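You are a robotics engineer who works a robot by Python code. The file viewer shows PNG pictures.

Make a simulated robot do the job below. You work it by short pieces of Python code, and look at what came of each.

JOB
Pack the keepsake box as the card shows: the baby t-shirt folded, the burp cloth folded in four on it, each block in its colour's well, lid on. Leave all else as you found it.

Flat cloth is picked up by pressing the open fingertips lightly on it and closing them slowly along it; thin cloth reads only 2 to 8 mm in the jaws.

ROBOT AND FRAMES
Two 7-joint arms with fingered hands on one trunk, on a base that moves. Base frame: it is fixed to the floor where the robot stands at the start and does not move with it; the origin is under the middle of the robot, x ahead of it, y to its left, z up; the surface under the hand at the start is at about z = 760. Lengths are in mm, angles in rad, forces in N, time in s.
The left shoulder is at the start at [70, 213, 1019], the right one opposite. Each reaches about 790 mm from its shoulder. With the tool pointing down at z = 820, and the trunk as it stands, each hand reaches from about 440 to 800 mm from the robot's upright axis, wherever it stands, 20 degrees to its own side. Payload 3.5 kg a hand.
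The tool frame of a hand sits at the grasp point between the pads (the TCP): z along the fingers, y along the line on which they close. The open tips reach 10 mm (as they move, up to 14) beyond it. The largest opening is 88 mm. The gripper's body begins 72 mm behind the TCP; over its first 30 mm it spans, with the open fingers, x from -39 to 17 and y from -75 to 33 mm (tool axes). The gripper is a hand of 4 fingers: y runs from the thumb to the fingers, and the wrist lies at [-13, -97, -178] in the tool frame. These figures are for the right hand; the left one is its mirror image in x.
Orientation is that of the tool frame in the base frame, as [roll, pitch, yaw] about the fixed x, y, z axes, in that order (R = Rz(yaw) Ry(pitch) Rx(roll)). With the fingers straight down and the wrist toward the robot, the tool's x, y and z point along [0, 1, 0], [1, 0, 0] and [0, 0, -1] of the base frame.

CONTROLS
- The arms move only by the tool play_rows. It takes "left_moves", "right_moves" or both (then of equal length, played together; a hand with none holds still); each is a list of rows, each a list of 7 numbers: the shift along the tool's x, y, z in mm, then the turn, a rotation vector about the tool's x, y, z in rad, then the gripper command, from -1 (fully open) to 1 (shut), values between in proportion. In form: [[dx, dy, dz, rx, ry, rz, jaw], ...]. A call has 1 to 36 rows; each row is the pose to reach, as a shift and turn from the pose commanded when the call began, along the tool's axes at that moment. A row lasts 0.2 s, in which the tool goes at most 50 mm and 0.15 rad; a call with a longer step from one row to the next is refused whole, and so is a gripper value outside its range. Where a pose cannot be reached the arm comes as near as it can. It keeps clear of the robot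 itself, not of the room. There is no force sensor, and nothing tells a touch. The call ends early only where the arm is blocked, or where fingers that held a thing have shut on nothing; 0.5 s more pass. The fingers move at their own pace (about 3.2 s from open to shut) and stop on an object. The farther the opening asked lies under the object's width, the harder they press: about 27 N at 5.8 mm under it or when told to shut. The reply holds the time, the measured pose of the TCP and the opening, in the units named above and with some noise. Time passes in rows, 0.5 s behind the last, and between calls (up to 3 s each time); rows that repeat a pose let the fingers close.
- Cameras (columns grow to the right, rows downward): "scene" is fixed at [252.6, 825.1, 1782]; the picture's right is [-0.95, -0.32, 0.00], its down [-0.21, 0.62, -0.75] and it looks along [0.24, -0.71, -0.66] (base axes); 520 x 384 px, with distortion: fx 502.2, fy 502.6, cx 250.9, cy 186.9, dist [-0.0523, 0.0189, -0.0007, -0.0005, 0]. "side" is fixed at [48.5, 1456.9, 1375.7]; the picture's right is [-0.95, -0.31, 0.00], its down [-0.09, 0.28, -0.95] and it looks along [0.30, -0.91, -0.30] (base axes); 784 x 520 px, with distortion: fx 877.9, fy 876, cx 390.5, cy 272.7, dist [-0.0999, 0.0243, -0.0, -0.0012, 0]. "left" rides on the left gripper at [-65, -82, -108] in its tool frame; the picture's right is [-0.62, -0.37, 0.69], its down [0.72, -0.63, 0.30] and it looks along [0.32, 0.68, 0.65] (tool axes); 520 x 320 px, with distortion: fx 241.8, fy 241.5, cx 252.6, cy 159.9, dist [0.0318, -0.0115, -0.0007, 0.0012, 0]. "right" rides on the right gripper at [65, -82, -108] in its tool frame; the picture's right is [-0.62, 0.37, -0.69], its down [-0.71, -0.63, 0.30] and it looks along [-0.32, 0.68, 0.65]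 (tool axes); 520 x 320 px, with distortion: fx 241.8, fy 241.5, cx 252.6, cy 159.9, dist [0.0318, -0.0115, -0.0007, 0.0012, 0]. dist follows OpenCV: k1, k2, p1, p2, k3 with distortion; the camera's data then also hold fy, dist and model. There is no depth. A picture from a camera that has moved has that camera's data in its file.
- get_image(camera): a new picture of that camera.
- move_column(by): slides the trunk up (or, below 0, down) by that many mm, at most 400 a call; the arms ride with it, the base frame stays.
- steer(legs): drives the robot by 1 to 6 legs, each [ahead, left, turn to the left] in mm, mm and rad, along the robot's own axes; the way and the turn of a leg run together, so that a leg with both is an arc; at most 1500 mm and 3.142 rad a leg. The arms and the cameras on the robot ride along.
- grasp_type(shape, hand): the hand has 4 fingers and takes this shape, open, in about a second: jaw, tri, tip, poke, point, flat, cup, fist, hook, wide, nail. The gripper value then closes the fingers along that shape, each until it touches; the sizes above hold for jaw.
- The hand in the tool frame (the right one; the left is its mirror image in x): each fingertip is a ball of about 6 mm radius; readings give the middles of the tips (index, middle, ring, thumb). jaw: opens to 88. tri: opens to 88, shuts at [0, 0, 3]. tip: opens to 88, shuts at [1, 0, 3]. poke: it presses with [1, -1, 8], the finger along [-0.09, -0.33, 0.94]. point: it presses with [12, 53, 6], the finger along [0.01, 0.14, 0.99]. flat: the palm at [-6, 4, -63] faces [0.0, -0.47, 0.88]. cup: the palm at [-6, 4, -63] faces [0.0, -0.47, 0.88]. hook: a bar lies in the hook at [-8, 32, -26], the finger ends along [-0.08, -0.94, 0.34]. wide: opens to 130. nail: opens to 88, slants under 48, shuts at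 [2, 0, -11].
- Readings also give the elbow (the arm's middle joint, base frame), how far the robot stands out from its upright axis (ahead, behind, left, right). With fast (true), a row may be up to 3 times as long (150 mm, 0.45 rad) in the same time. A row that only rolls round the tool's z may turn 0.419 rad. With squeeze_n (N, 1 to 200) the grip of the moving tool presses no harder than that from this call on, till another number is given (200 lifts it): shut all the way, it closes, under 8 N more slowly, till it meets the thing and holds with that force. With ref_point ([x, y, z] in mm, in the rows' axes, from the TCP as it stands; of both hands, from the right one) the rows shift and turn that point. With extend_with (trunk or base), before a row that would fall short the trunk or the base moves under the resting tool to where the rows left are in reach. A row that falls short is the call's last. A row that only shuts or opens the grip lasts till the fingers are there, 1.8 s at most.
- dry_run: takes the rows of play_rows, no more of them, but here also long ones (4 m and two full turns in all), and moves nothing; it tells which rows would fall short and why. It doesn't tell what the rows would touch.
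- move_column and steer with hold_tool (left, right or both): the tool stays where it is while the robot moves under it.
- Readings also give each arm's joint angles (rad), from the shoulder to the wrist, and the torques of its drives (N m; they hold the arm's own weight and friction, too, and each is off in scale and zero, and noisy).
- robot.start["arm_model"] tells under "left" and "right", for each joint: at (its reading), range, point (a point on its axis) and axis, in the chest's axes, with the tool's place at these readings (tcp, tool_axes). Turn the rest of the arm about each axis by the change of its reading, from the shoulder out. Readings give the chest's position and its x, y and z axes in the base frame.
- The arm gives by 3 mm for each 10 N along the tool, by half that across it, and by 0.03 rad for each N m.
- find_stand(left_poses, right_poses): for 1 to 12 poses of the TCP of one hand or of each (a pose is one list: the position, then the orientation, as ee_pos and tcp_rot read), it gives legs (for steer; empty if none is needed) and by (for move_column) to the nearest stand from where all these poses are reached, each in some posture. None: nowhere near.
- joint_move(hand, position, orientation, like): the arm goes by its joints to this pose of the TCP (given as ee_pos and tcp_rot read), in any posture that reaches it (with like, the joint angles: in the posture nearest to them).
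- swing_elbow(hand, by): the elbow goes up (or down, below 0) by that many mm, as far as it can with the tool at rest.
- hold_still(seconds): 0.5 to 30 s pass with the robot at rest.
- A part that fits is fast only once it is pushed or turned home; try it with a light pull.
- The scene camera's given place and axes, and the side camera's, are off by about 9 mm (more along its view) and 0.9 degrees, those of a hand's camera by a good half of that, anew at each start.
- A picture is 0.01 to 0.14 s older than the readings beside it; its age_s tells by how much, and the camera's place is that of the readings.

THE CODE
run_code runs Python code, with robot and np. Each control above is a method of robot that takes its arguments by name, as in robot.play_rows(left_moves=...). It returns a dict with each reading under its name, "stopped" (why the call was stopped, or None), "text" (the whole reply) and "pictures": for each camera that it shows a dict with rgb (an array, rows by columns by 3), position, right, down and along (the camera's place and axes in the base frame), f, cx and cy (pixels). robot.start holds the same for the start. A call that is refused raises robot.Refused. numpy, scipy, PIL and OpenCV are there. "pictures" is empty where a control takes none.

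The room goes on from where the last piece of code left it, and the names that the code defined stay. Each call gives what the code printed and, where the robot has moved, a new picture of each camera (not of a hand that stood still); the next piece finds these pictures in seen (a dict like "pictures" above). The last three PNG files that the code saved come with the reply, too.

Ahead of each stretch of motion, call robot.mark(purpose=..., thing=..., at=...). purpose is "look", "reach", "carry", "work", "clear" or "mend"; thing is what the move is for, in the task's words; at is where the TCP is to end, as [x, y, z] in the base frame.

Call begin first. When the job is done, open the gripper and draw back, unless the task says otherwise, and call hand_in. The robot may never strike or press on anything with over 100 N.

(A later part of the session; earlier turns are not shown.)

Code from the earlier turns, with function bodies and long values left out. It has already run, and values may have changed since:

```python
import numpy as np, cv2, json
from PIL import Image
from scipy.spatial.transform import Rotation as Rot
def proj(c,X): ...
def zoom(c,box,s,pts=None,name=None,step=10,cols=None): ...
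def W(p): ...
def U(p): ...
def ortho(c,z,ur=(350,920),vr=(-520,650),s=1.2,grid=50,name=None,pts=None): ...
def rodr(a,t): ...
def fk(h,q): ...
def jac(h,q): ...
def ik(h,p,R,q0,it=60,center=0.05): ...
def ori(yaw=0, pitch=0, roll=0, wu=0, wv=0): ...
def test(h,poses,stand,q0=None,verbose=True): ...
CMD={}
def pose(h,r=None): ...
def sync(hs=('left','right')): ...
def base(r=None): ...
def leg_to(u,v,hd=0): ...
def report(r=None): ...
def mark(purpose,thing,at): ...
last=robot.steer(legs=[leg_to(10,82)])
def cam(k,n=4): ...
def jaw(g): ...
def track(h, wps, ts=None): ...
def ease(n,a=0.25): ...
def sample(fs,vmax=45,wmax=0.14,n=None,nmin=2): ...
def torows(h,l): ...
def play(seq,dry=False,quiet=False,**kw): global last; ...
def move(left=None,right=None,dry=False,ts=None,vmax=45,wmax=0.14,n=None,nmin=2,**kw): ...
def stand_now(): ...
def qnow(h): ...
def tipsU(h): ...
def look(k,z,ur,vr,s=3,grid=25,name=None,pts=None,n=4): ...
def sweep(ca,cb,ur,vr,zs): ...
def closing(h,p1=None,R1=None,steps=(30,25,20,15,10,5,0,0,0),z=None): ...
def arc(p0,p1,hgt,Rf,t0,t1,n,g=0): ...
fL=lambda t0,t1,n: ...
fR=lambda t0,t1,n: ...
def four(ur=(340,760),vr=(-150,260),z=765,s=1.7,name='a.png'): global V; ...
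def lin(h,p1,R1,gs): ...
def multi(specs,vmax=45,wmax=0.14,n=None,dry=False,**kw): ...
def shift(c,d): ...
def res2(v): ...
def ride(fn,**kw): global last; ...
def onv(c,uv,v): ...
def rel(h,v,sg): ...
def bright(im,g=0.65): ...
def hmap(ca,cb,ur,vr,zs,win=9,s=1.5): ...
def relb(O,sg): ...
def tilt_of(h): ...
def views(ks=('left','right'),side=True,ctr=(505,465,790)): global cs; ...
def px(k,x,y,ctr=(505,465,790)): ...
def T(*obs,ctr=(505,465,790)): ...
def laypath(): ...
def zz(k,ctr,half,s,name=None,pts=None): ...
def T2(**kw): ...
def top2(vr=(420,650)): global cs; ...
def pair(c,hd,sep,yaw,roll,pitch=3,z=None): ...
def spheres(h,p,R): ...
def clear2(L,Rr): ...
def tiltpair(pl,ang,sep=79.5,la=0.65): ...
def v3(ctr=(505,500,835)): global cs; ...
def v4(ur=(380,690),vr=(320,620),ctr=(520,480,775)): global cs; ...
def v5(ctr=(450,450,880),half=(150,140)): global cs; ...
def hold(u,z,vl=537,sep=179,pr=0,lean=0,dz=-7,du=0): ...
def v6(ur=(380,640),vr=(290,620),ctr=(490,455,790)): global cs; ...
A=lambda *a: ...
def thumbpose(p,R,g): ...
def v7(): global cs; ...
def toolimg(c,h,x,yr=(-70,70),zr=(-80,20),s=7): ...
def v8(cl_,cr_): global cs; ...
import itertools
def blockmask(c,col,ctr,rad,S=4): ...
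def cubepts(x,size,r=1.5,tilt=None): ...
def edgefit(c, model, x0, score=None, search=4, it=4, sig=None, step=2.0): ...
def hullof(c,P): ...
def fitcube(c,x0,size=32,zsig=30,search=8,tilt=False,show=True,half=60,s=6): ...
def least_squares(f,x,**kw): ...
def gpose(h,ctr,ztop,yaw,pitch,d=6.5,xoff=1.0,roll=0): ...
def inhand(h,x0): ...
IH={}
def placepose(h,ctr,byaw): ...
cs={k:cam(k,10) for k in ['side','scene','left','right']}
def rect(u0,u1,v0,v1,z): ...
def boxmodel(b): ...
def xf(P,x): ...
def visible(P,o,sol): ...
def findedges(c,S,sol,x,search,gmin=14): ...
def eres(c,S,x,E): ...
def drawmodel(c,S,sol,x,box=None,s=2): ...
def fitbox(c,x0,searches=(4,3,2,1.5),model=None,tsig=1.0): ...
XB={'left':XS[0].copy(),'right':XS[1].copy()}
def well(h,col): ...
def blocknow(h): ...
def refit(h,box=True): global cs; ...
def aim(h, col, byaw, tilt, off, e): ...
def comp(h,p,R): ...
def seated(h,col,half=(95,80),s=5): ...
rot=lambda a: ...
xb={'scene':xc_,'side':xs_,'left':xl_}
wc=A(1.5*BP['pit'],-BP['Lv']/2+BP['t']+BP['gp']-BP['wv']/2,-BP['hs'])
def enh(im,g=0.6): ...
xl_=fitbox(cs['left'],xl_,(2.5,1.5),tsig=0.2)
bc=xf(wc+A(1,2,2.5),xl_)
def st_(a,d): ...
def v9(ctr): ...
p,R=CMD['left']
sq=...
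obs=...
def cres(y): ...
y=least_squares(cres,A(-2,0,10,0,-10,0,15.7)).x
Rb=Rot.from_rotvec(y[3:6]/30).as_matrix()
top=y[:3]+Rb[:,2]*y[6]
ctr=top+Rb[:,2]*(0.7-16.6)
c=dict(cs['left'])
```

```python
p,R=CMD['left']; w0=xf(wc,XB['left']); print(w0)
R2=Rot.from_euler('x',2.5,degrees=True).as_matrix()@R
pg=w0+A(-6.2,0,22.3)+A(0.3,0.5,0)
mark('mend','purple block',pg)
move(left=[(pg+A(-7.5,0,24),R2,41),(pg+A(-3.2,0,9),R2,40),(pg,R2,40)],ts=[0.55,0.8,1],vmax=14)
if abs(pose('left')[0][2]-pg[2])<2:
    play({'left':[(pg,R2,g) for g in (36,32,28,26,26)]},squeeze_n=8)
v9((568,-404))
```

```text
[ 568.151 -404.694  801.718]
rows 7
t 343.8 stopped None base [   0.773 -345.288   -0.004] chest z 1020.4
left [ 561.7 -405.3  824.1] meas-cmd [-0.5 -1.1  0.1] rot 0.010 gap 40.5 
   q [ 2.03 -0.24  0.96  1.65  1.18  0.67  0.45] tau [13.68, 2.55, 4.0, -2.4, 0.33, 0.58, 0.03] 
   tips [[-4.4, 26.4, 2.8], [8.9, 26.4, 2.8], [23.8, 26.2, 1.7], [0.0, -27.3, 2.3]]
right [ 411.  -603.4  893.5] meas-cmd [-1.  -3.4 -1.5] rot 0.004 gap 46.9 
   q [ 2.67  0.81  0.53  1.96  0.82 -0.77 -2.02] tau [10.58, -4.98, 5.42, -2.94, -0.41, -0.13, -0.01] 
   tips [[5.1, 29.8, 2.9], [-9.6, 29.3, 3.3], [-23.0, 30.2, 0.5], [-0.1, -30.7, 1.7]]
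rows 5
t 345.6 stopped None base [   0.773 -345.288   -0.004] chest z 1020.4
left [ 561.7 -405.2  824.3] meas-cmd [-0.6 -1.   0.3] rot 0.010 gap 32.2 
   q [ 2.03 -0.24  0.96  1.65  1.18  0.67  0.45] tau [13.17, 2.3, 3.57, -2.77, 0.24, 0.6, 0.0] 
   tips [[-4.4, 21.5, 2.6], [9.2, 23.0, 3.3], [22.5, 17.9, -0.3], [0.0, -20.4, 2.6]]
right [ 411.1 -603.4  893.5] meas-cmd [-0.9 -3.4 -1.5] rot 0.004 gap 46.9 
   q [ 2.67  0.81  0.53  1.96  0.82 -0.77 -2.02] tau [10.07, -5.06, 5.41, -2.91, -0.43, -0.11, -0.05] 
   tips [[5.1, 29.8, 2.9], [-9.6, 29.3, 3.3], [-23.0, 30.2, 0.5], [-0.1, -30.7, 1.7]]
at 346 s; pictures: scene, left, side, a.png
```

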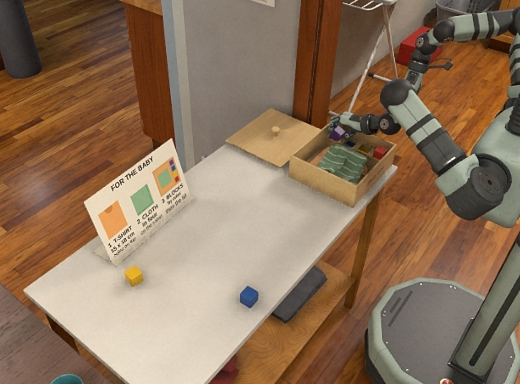

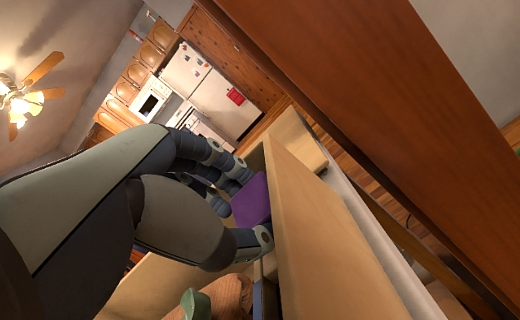

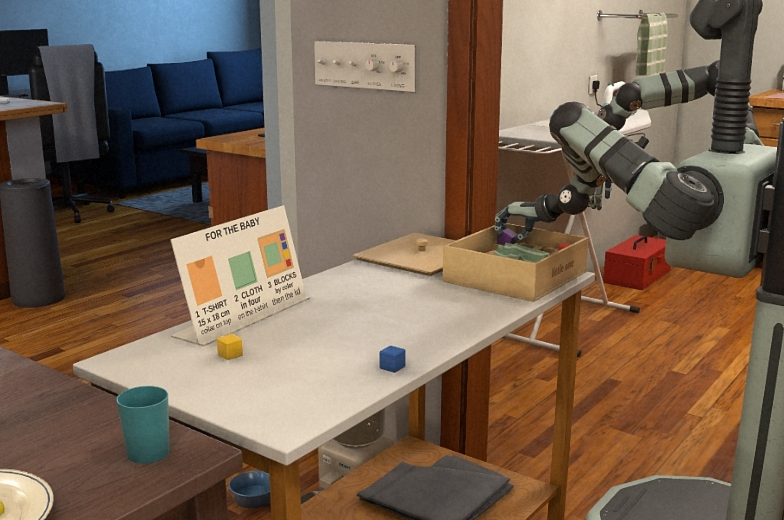

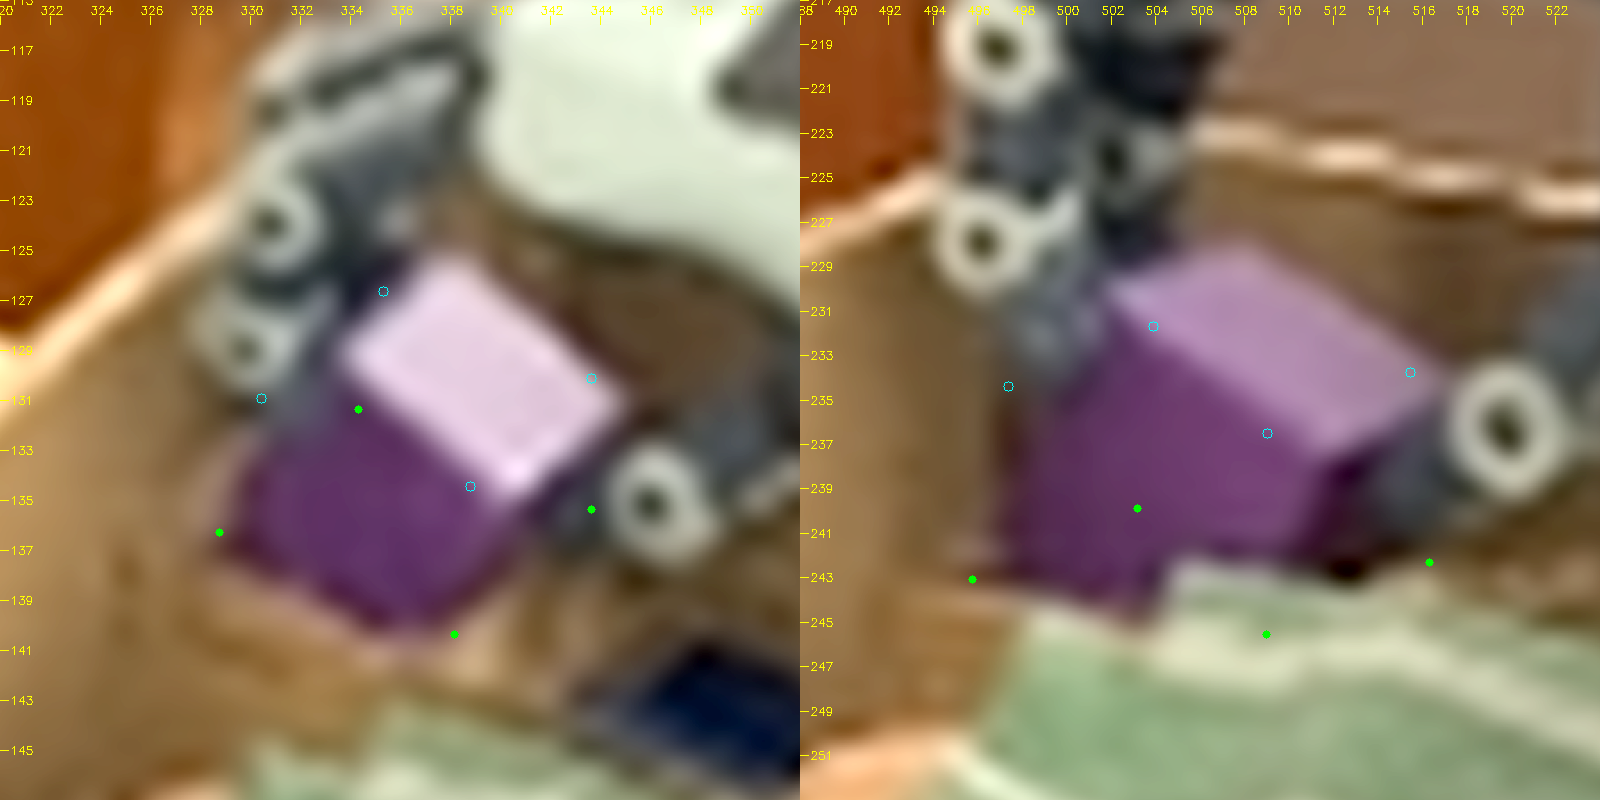

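```python
p,R=CMD['left']; piv=w0+A(-18.2,0,0)
def st2(a,d):
    Ry=Rot.from_euler('y',a,degrees=True).as_matrix(); return (piv+Ry@(p+A(*d)-piv),Ry@R,26)
sq=[st2(0,(-1.5,0.2,1)),st2(0,(-3,0.4,1)),st2(2,(-3.2,0.4,0.5)),st2(4.5,(-3.2,0.4,0)),st2(7,(-3.2,0.4,0))]
print(sq[-1][0]); mark('mend','purple block',sq[-1][0])
play({'left':sq}); v9((568,-404))
```

```text
[ 561.701 -403.794  822.742]
rows 5
t 347.0 stopped None base [   0.773 -345.288   -0.004] chest z 1020.4
left [ 561.5 -405.   823.6] meas-cmd [-0.2 -1.2  0.9] rot 0.007 gap 32.2 
   q [ 2.05 -0.18  0.99  1.62  1.11  0.53  0.32] tau [13.17, 1.63, 4.47, -2.25, -0.13, 0.26, -0.01] 
   tips [[-4.4, 21.5, 2.6], [9.2, 23.0, 3.3], [22.5, 17.9, -0.3], [0.0, -20.4, 2.6]]
right [ 411.2 -603.4  893.4] meas-cmd [-0.8 -3.4 -1.6] rot 0.004 gap 46.9 
   q [ 2.67  0.81  0.53  1.96  0.82 -0.77 -2.02] tau [10.6, -4.81, 5.46, -3.19, -0.4, -0.11, 0.0] 
   tips [[5.1, 29.8, 2.9], [-9.6, 29.3, 3.3], [-23.0, 30.2, 0.5], [-0.1, -30.7, 1.7]]
at 347 s; pictures: scene, left, side, a.png
```

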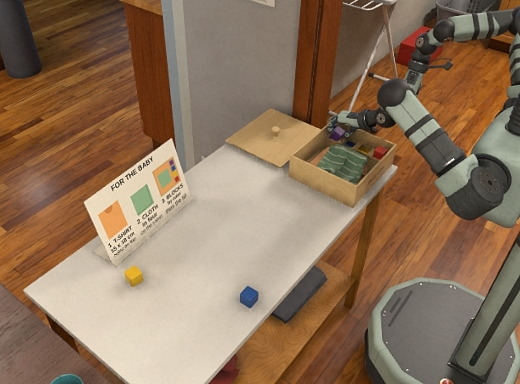

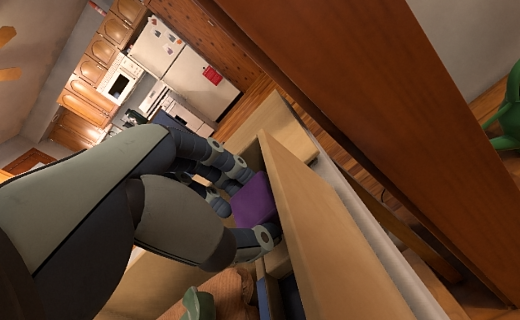

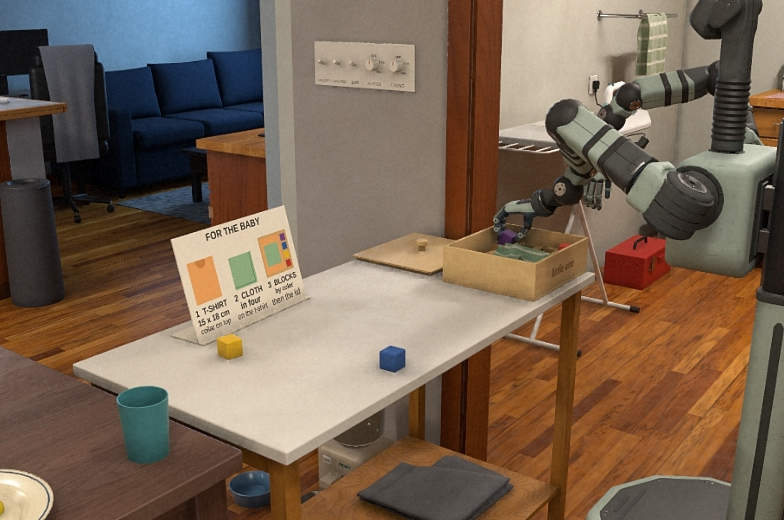

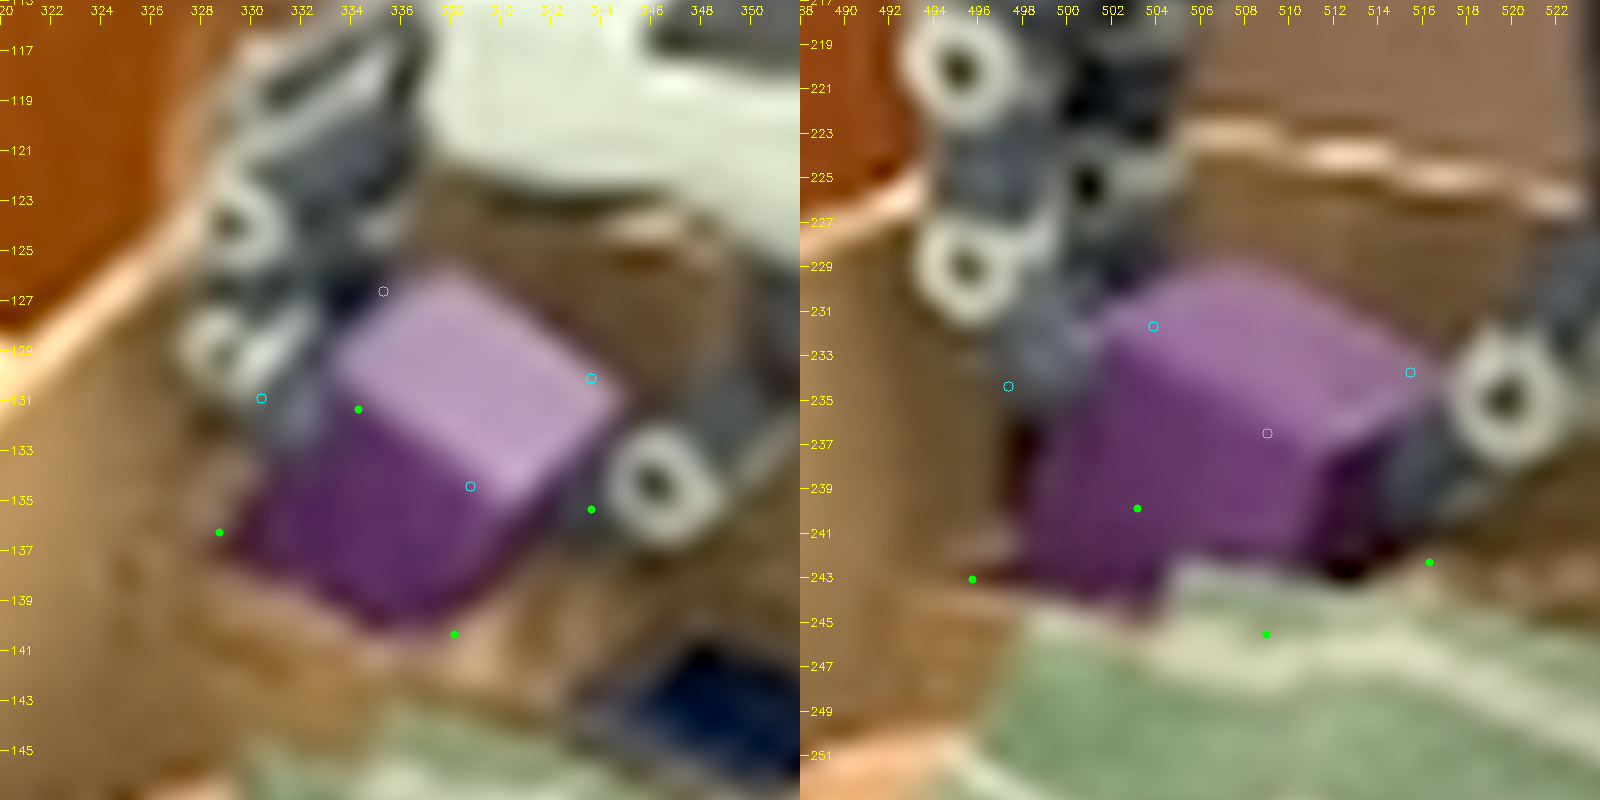

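```python
p,R=CMD['left']
mark('clear','purple block',p+A(-6,4,64))
sq=[(p+A(du,dv,dz),R,g) for du,dv,dz,g in ((0,0,1,33),(-0.7,0,2,37),(-1,0,4,39),(-1,0,9,41),(-1.5,0,18,44),(-3,1,36,47),(-5,3,55,48),(-6,4,64,48))]
play({'left':sq})
v9((568,-404))
cs['left']=cam('left',10); XB['left']=fitbox(cs['left'],XB['left'],(3,2,1.5),tsig=0.25)
Image.fromarray(seated('left','purple')).save('b.png')
```

```text
rows 8
t 349.1 stopped None base [   0.773 -345.288   -0.004] chest z 1020.4
left [ 554.6 -401.7  887.4] meas-cmd [-1.1 -1.9  0.7] rot 0.008 gap 46.9 
   q [ 2.19 -0.13  1.08  1.67  1.16  0.41  0.3 ] tau [12.99, 2.28, 3.9, -2.98, 0.19, 0.51, 0.01] 
   tips [[-5.6, 29.3, 3.0], [9.2, 29.9, 3.1], [23.3, 30.0, 0.0], [0.1, -31.5, 2.5]]
right [ 411.2 -603.4  893.4] meas-cmd [-0.8 -3.4 -1.6] rot 0.004 gap 46.9 
   q [ 2.67  0.81  0.53  1.96  0.82 -0.77 -2.02] tau [10.15, -5.43, 5.47, -2.84, -0.39, -0.09, 0.05] 
   tips [[5.1, 29.8, 2.9], [-9.6, 29.3, 3.3], [-23.0, 30.2, 0.5], [-0.1, -30.7, 1.7]]
box [ 487.77 -306.04  841.4    -0.25    0.1     0.02] 229 inl 0.86
at 349 s; pictures: scene, left, side, a.png, b.png
```

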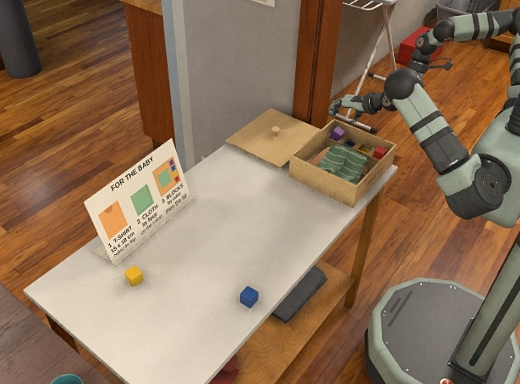

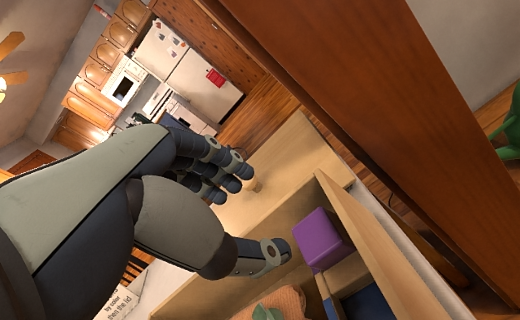

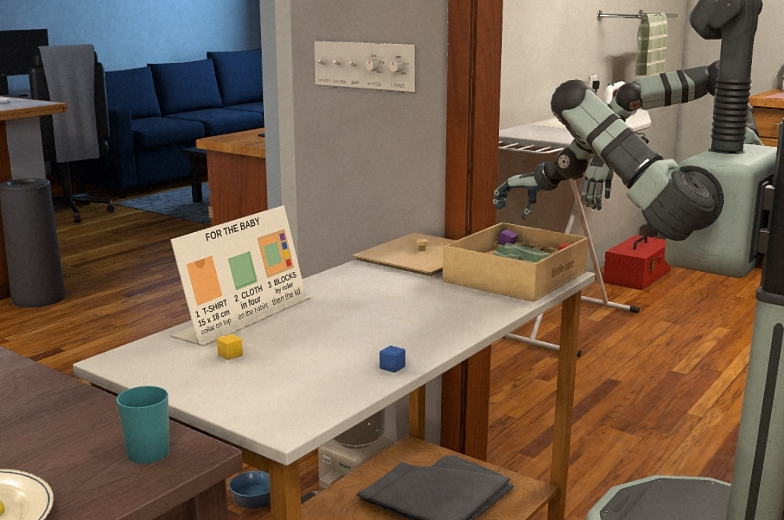

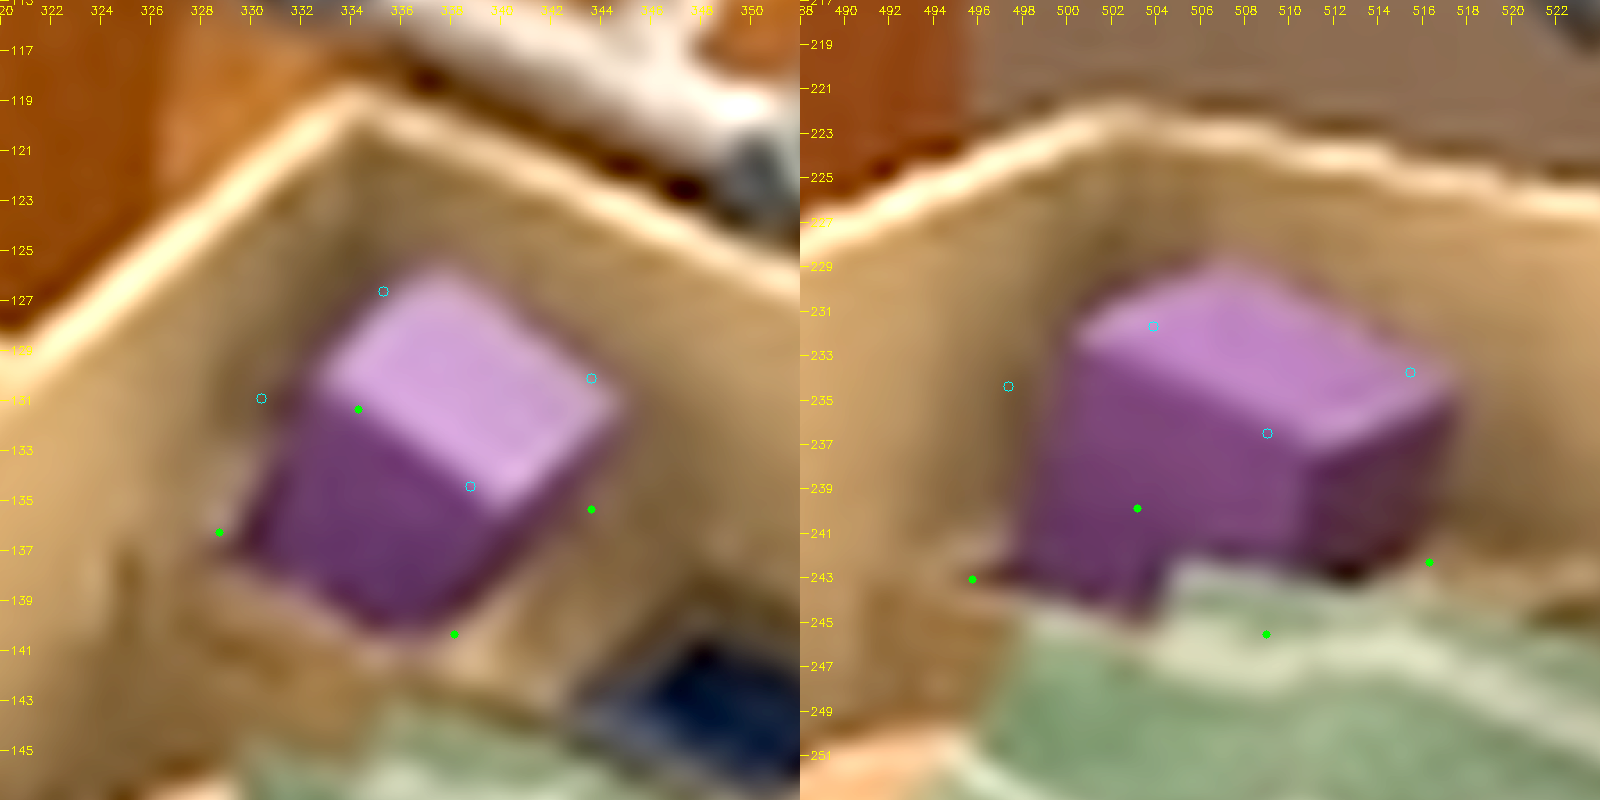

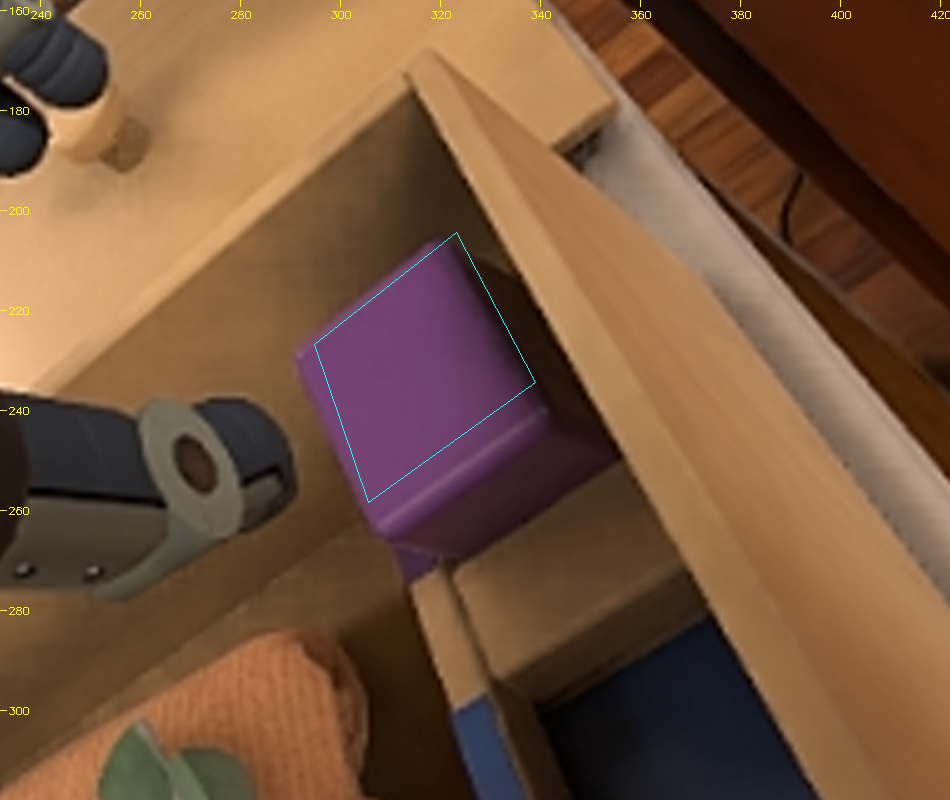

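```python
w0=xf(wc,XB['left']); R3=ori(0,13)
def fp(u,z,g=46): return (w0+A(u,0,z)-R3@A(2,g/2+6.3,3),R3,g)
mark('mend','purple block',fp(10.5,26)[0])
sq=sample({'left':track('left',[fp(2,52),fp(2.5,38)],[0.65,1])},14,0.1)['left']+[fp(3,34),fp(5,31.5),fp(7,29.5),fp(9,27.5),fp(10.5,26)]
play({'left':sq}); print((tipsU('left')-w0).round(1)); v9((568,-404))
```

```text
rows 12
t 351.8 stopped None base [   0.773 -345.288   -0.004] chest z 1019.2
left [ 548.4 -407.5  826.6] meas-cmd [-1.2 -0.8  2.6] rot 0.017 gap 46.0 
   q [ 2.08 -0.19  1.03  1.58  1.12  0.37  0.21] tau [11.03, 1.57, 3.22, -2.24, -0.16, 0.08, -0.01] 
   tips [[-5.6, 29.3, 3.0], [9.3, 28.3, 2.7], [22.9, 28.9, 0.1], [-0.2, -29.7, 2.6]]
right [ 410.6 -603.4  893.7] meas-cmd [-1.4 -3.4 -1.3] rot 0.005 gap 46.9 
   q [ 2.67  0.81  0.53  1.96  0.82 -0.77 -2.02] tau [9.7, -5.96, 5.44, -3.07, -0.46, -0.1, -0.01] 
   tips [[5.1, 29.8, 2.9], [-9.6, 29.3, 3.3], [-23.0, 30.2, 0.5], [-0.1, -30.7, 1.7]]
[[  9.3  -8.2  28.9]
 [  8.2   6.7  29.1]
 [  8.1  20.2  31.9]
 [-48.1  -3.1  15.5]]
at 352 s; pictures: scene, left, side, a.png
```

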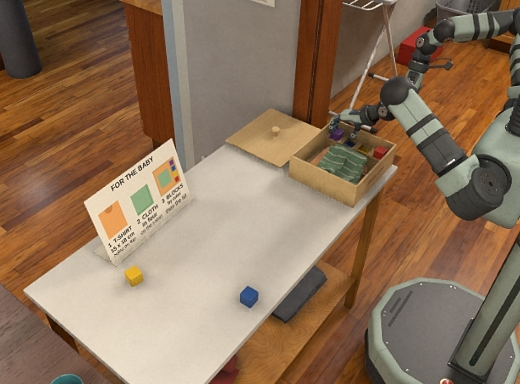

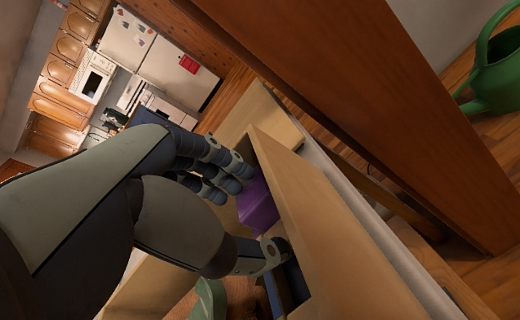

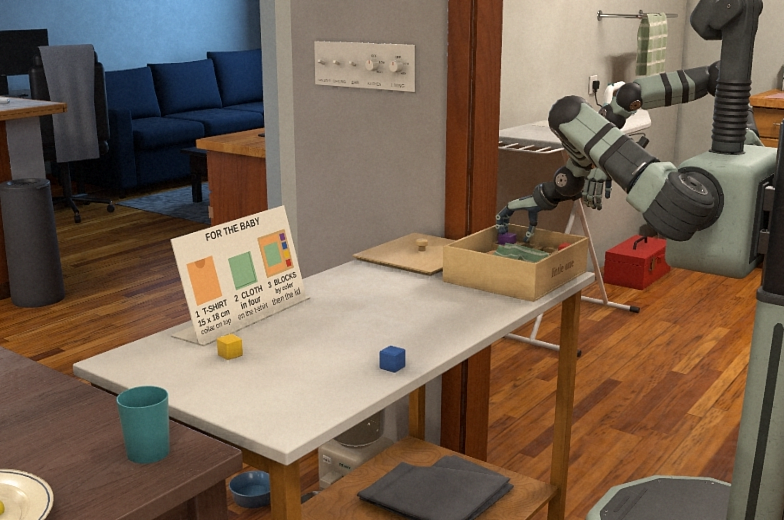

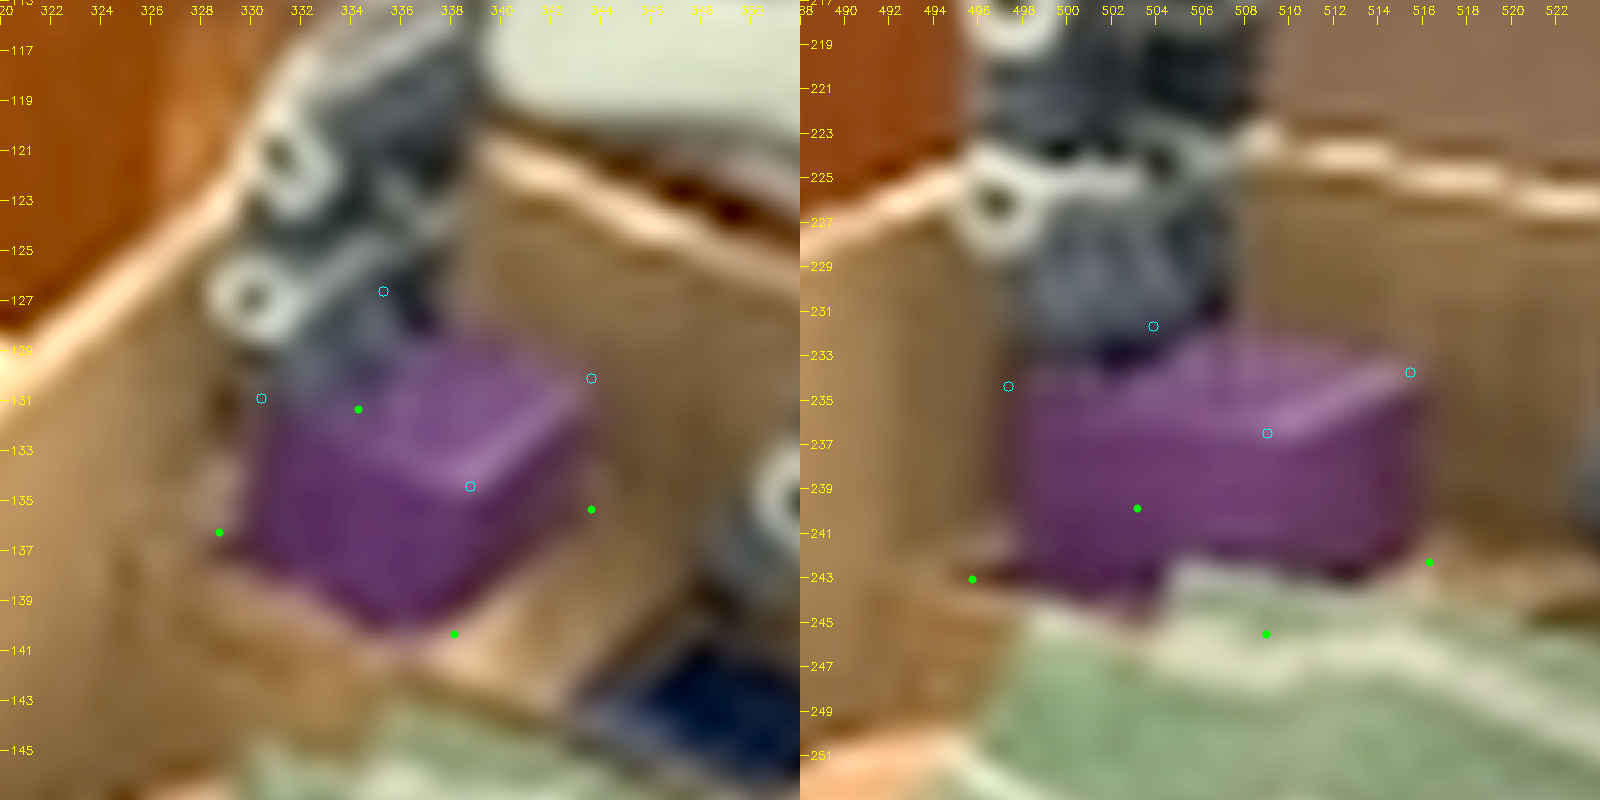

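```python
p,R=CMD['left']
mark('clear','purple block',p+A(5,15,68))
move(left=[(p+A(-1,0,30),R,48),(p+A(5,15,68),ori(-3,8),50)],ts=[0.5,1],vmax=25,quiet=True)
cs['left']=cam('left',10); XB['left']=fitbox(cs['left'],XB['left'],(3,2,1.5),tsig=0.25); Image.fromarray(seated('left','purple')).save('c.png')
gl=gpose('left',(674,409),789,-11,0,d=7); gr=gpose('right',(409,269),791,90,-16)
up=A(0,0,48); st=(15,370,0,1020)
print(test('left',[(gl[0]+up,gl[1]),gl],st,qnow('left')),test('right',[(gr[0]+up,gr[1]),gr],st,qnow('right')),clear2([gl],[gr]))
mark('reach','yellow block and blue block',gr[0]+up)
ride(robot.steer,legs=[leg_to(15,370)])
pl=CMD['left'][0]; pr=CMD['right'][0]
fs={'left':track('left',[((pl+gl[0])/2+A(5,5,35),ori(-8,3),50),(gl[0]+up,gl[1],50)],[0.5,1]),
    'right':track('right',[((pr+gr[0])/2+A(0,10,35),gr[1],50),(gr[0]+up,gr[1],50)],[0.55,1])}
sq=sample(fs,32,0.12); cl=clear2(sq['left'],sq['right']); print(cl)
assert min(cl)>8
play(sq)
v8((674,408,785),(409,272,785))
SZ={'left':33.2,'right':33.5}
xl,i1=fitcube(cs['left'],(674,409,772,-11),SZ['left']); xr,i2=fitcube(cs['right'],(409,269,777,0),SZ['right'])
Image.fromarray(np.hstack([i1,i2])).save('a.png')
```

```text
box [ 487.79 -306.    841.19   -0.1     0.06    0.04] 314 inl 0.89
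left [674. 410. 833.] err 0.0 0.000 q [ 1.97  0.06  0.89  1.1   0.74 -0.12 -0.57] marg 0.47 j2 elbow [ 362.  580. 1118.]
left [674. 410. 785.] err 0.0 0.000 q [ 1.87  0.06  0.88  1.08  0.69 -0.04 -0.58] marg 0.46 j2 elbow [ 370.  580. 1090.]
right [410. 270. 829.] err 0.0 0.000 q [ 2.3   0.54  0.85  2.07  0.62 -0.43 -1.56] marg 0.45 j4 elbow [ 293.   26. 1183.]
right [410. 270. 781.] err 0.0 0.000 q [ 2.17  0.52  0.82  2.06  0.59 -0.31 -1.61] marg 0.46 j4 elbow [ 313.   30. 1156.]
0.4639398229201091 0.44634791226834025 [129]
t 357.0 stopped None base [ 13.308 374.928   0.002] chest z 1019.0
left [566.7 323.2 892.5] meas-cmd [-1.1 -1.4  0.4] rot 0.008 gap 48.5 
   q [ 2.21 -0.06  1.11  1.57  1.09  0.16  0.01] tau [12.94, 3.02, 4.17, -2.77, -0.21, 0.53, -0.04] 
   tips [[-4.6, 29.8, 3.0], [9.1, 31.6, 4.0], [22.6, 31.1, 0.0], [0.1, -30.6, 1.7]]
right [424.3 113.3 893.2] meas-cmd [-1.  -3.4 -1.5] rot 0.004 gap 46.9 
   q [ 2.67  0.81  0.53  1.96  0.82 -0.77 -2.02] tau [9.88, -6.01, 5.97, -2.87, -0.5, -0.12, 0.06] 
   tips [[5.1, 29.8, 2.9], [-9.6, 29.3, 3.3], [-23.0, 30.2, 0.5], [-0.1, -30.7, 1.7]]
[69, 75, 86, 98, 113, 124, 129]
rows 7
t 359.6 stopped None base [ 13.371 375.055   0.002] chest z 1019.8
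left [673.5 410.1 834.2] meas-cmd [-0.7  0.1  1. ] rot 0.006 gap 48.5 
   q [ 1.99  0.06  0.89  1.13  0.74 -0.11 -0.54] tau [17.11, -0.32, 4.38, -2.96, -0.55, 0.25, -0.02] 
   tips [[-4.6, 29.8, 3.0], [9.1, 31.6, 4.0], [22.6, 31.1, 0.0], [0.1, -30.6, 1.7]]
right [410.2 267.7 828.2] meas-cmd [ 0.2 -2.2 -1. ] rot 0.005 gap 49.0 
   q [ 2.34  0.54  0.81  2.1   0.59 -0.42 -1.55] tau [12.07, -1.65, 5.43, -2.71, -0.53, 0.01, 0.06] 
   tips [[5.1, 31.3, 2.6], [-8.6, 30.9, 3.1], [-22.7, 31.9, -0.7], [0.4, -30.8, 1.7]]
cube [675.56 406.56 773.6  -11.1 ] inl 0.92
cube [406.74 269.86 777.92   2.06] inl 0.96
at 360 s; pictures: scene, right, left, side, c.png, b.png, a.png
```

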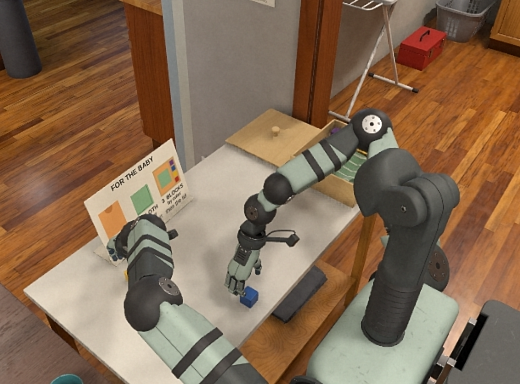

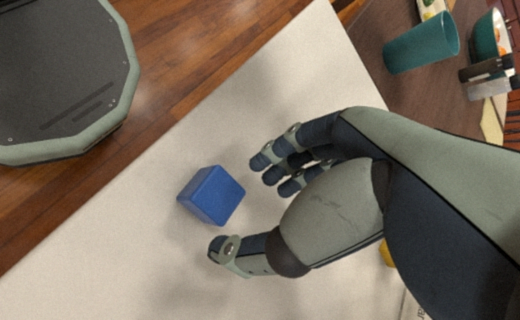

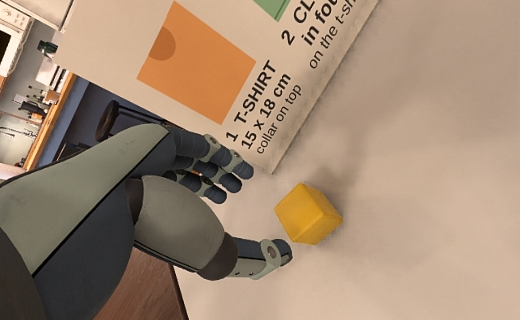

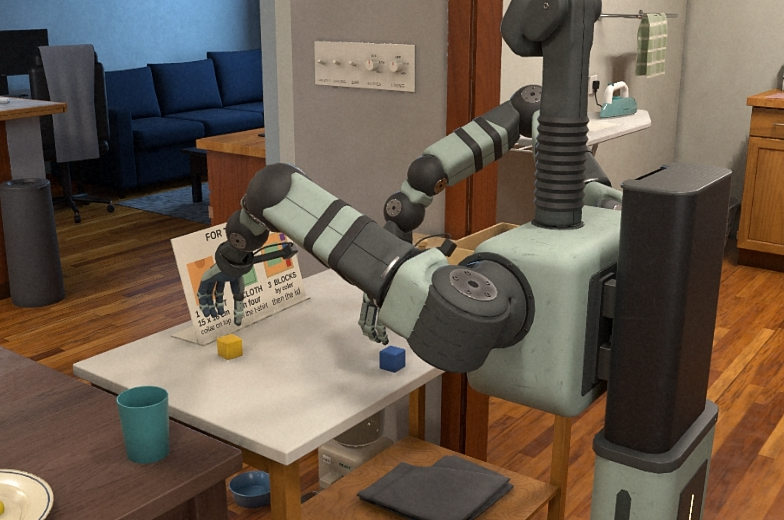

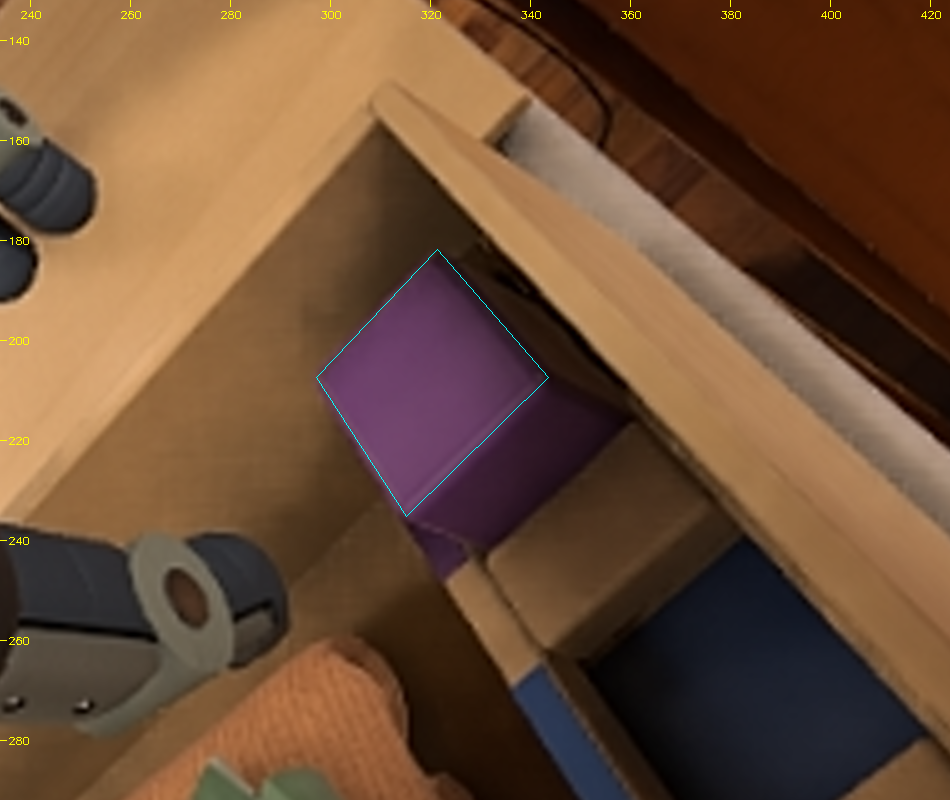

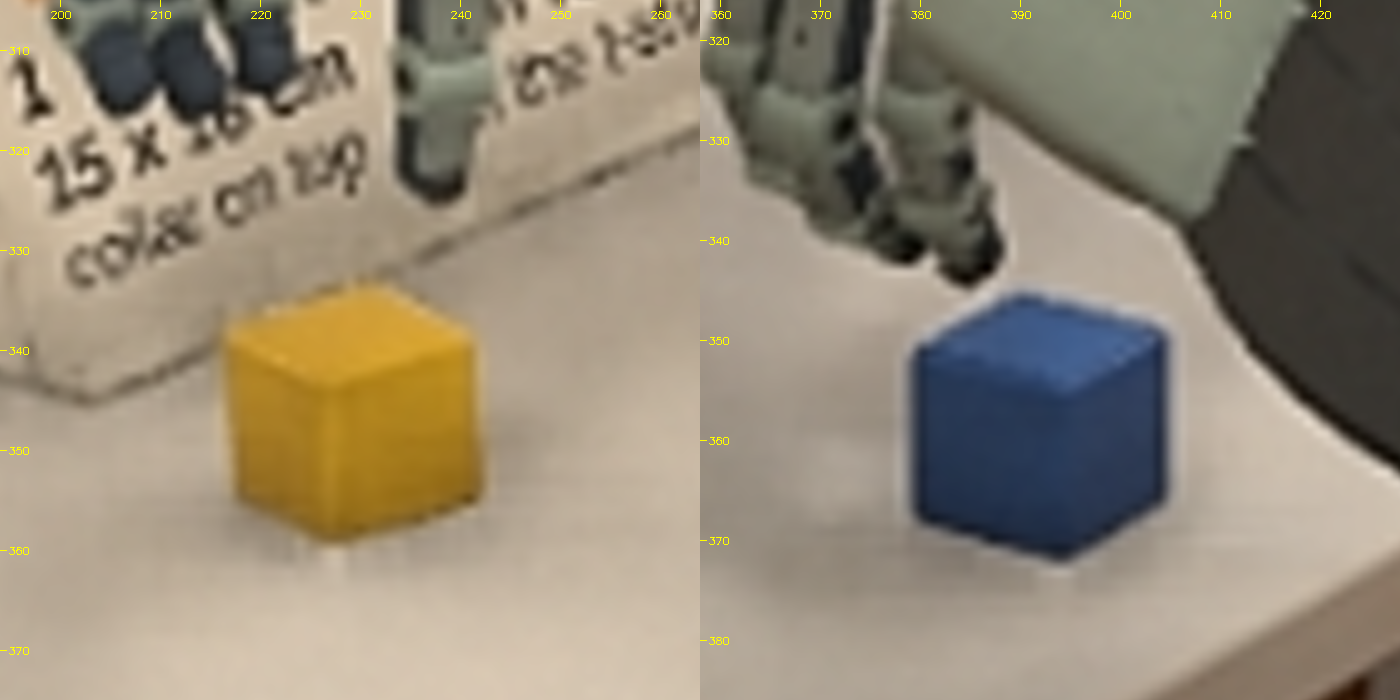

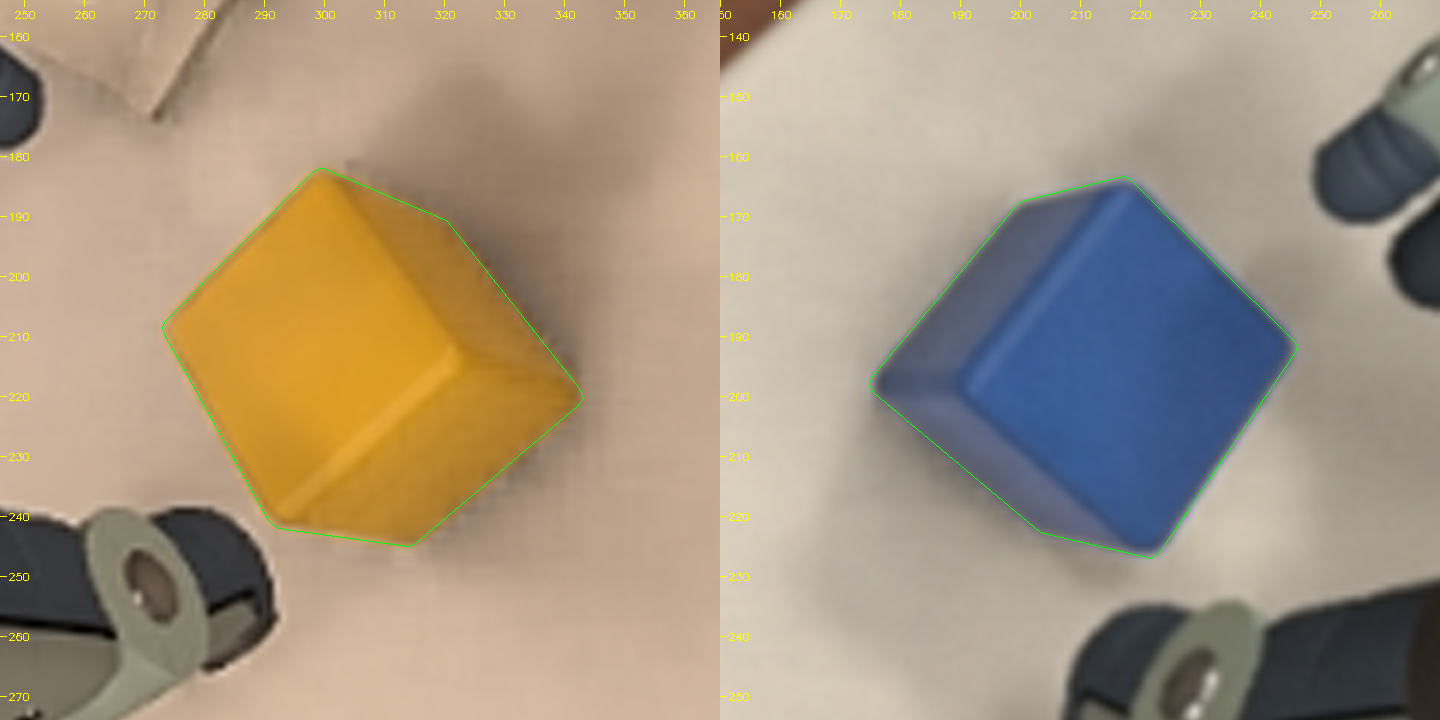

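```python
gl=gpose('left',(675.6,406.6),790,-11.1,0,d=7); gr=gpose('right',(406.7,269.9),792,92,-16)
pl=gl[0]+A(0.7,0,-1.2); pr=gr[0]+A(-0.3,2.3,0.5); print(pl,pr)
mark('reach','yellow block and blue block',pr)
move(left=[(pl,gl[1],47)],right=[(pr,gr[1],47)],vmax=16,quiet=True)
ok=all(np.linalg.norm(pose(h)[0]-g[0])<2.5 for h,g in (('left',gl),('right',gr))); report()
if ok:
    cs['left']=cam('left',6); cs['right']=cam('right',6)
    fitcube(cs['left'],xl,SZ['left'],search=3); fitcube(cs['right'],xr,SZ['right'],search=3)
    play({'left':[(pl,gl[1],g) for g in (42,37,32,28,26,26)],'right':[(pr,gr[1],g) for g in (42,37,32,28,26,26)]},squeeze_n=14)
    if last['left_finger_gap']>28 and last['right_finger_gap']>28:
        mark('carry','yellow block and blue block',pr+A(0,0,50))
        move(left=[(pl+A(-3,0,50),gl[1],26)],right=[(pr+A(0,0,50),gr[1],26)],vmax=18)
        v8(pl+A(0,0,48),pr+A(0,0,48))
        IH['left'],i1=inhand('left',(672.6,406.6,823.6,-11.1)); IH['right'],i2=inhand('right',(406.7,269.9,828,2))
        Image.fromarray(np.hstack([i1,i2])).save('a.png')
```

```text
[676.493 407.581 785.   ] [407.369 273.116 782.71 ]
t 360.9 stopped None base [ 13.371 375.055   0.002] chest z 1019.8
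left [675.4 407.2 785.9] meas-cmd [-1.1 -0.4  0.9] rot 0.006 gap 47.4 
   q [ 1.9   0.04  0.85  1.1   0.68 -0.05 -0.53] tau [16.33, -0.17, 3.96, -3.29, -0.7, 0.22, -0.02] 
   tips [[-4.6, 29.8, 3.0], [10.0, 30.6, 4.3], [23.2, 29.7, -0.1], [0.1, -30.6, 1.7]]
right [406.8 270.  780.8] meas-cmd [-0.5 -3.1 -1.9] rot 0.005 gap 47.8 
   q [ 2.23  0.5   0.76  2.09  0.53 -0.32 -1.61] tau [13.04, -0.74, 5.36, -1.68, -0.54, 0.04, 0.02] 
   tips [[5.3, 30.6, 3.3], [-8.7, 30.1, 3.0], [-22.1, 29.6, 0.0], [0.4, -30.8, 1.7]]
cube [675.59 406.46 773.16 -10.96] inl 0.84
cube [406.98 270.22 777.68   2.12] inl 0.85
rows 6
t 362.9 stopped None base [ 13.371 375.055   0.002] chest z 1019.8
left [675.4 407.2 785.9] meas-cmd [-1.1 -0.4  0.9] rot 0.006 gap 30.8 
   q [ 1.89  0.04  0.85  1.1   0.68 -0.05 -0.53] tau [16.98, -0.15, 3.95, -3.07, -0.62, 0.36, -0.01] 
   tips [[-4.4, 21.7, 3.1], [9.8, 23.4, 3.4], [22.6, 16.4, -0.2], [-0.2, -19.2, 1.6]]
right [407.3 270.4 781.5] meas-cmd [-0.1 -2.7 -1.2] rot 0.005 gap 32.2 
   q [ 2.23  0.5   0.76  2.09  0.53 -0.32 -1.61] tau [12.37, -0.7, 5.04, -1.71, -0.5, -0.09, 0.0] 
   tips [[4.4, 22.0, 2.8], [-8.9, 23.1, 2.9], [-23.0, 17.4, 0.5], [0.0, -19.9, 2.7]]
rows 4
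t 364.2 stopped None base [ 13.371 375.055   0.002] chest z 1019.8
left [673.  406.6 835.9] meas-cmd [-0.5 -1.   0.9] rot 0.006 gap 30.6 
   q [ 1.99  0.06  0.91  1.12  0.76 -0.11 -0.55] tau [16.28, -0.28, 3.69, -3.37, -0.65, 0.31, -0.04] 
   tips [[-4.4, 21.7, 3.1], [9.8, 23.4, 3.4], [22.6, 16.4, -0.2], [-0.2, -19.2, 1.6]]
right [406.7 269.8 831.4] meas-cmd [-0.7 -3.3 -1.3] rot 0.007 gap 32.0 
   q [ 2.36  0.53  0.8   2.1   0.57 -0.44 -1.56] tau [12.82, -1.69, 5.49, -2.73, -0.53, -0.08, 0.05] 
   tips [[4.4, 22.0, 2.8], [-8.9, 23.1, 2.9], [-23.0, 17.4, 0.5], [0.0, -19.9, 2.7]]
cube [672.81 406.5  823.08 -11.79   0.    -0.01] inl 0.89
left tilt deg [ 0.1 -0.4] in tool [-0.2 -0.1 12.8]
cube [406.47 269.64 827.77   2.03  -0.07   0.  ] inl 0.76
right tilt deg [-4.   0.1] in tool [0.2 0.8 3.5]
at 364 s; pictures: scene, right, left, side, b.png, a.png
```

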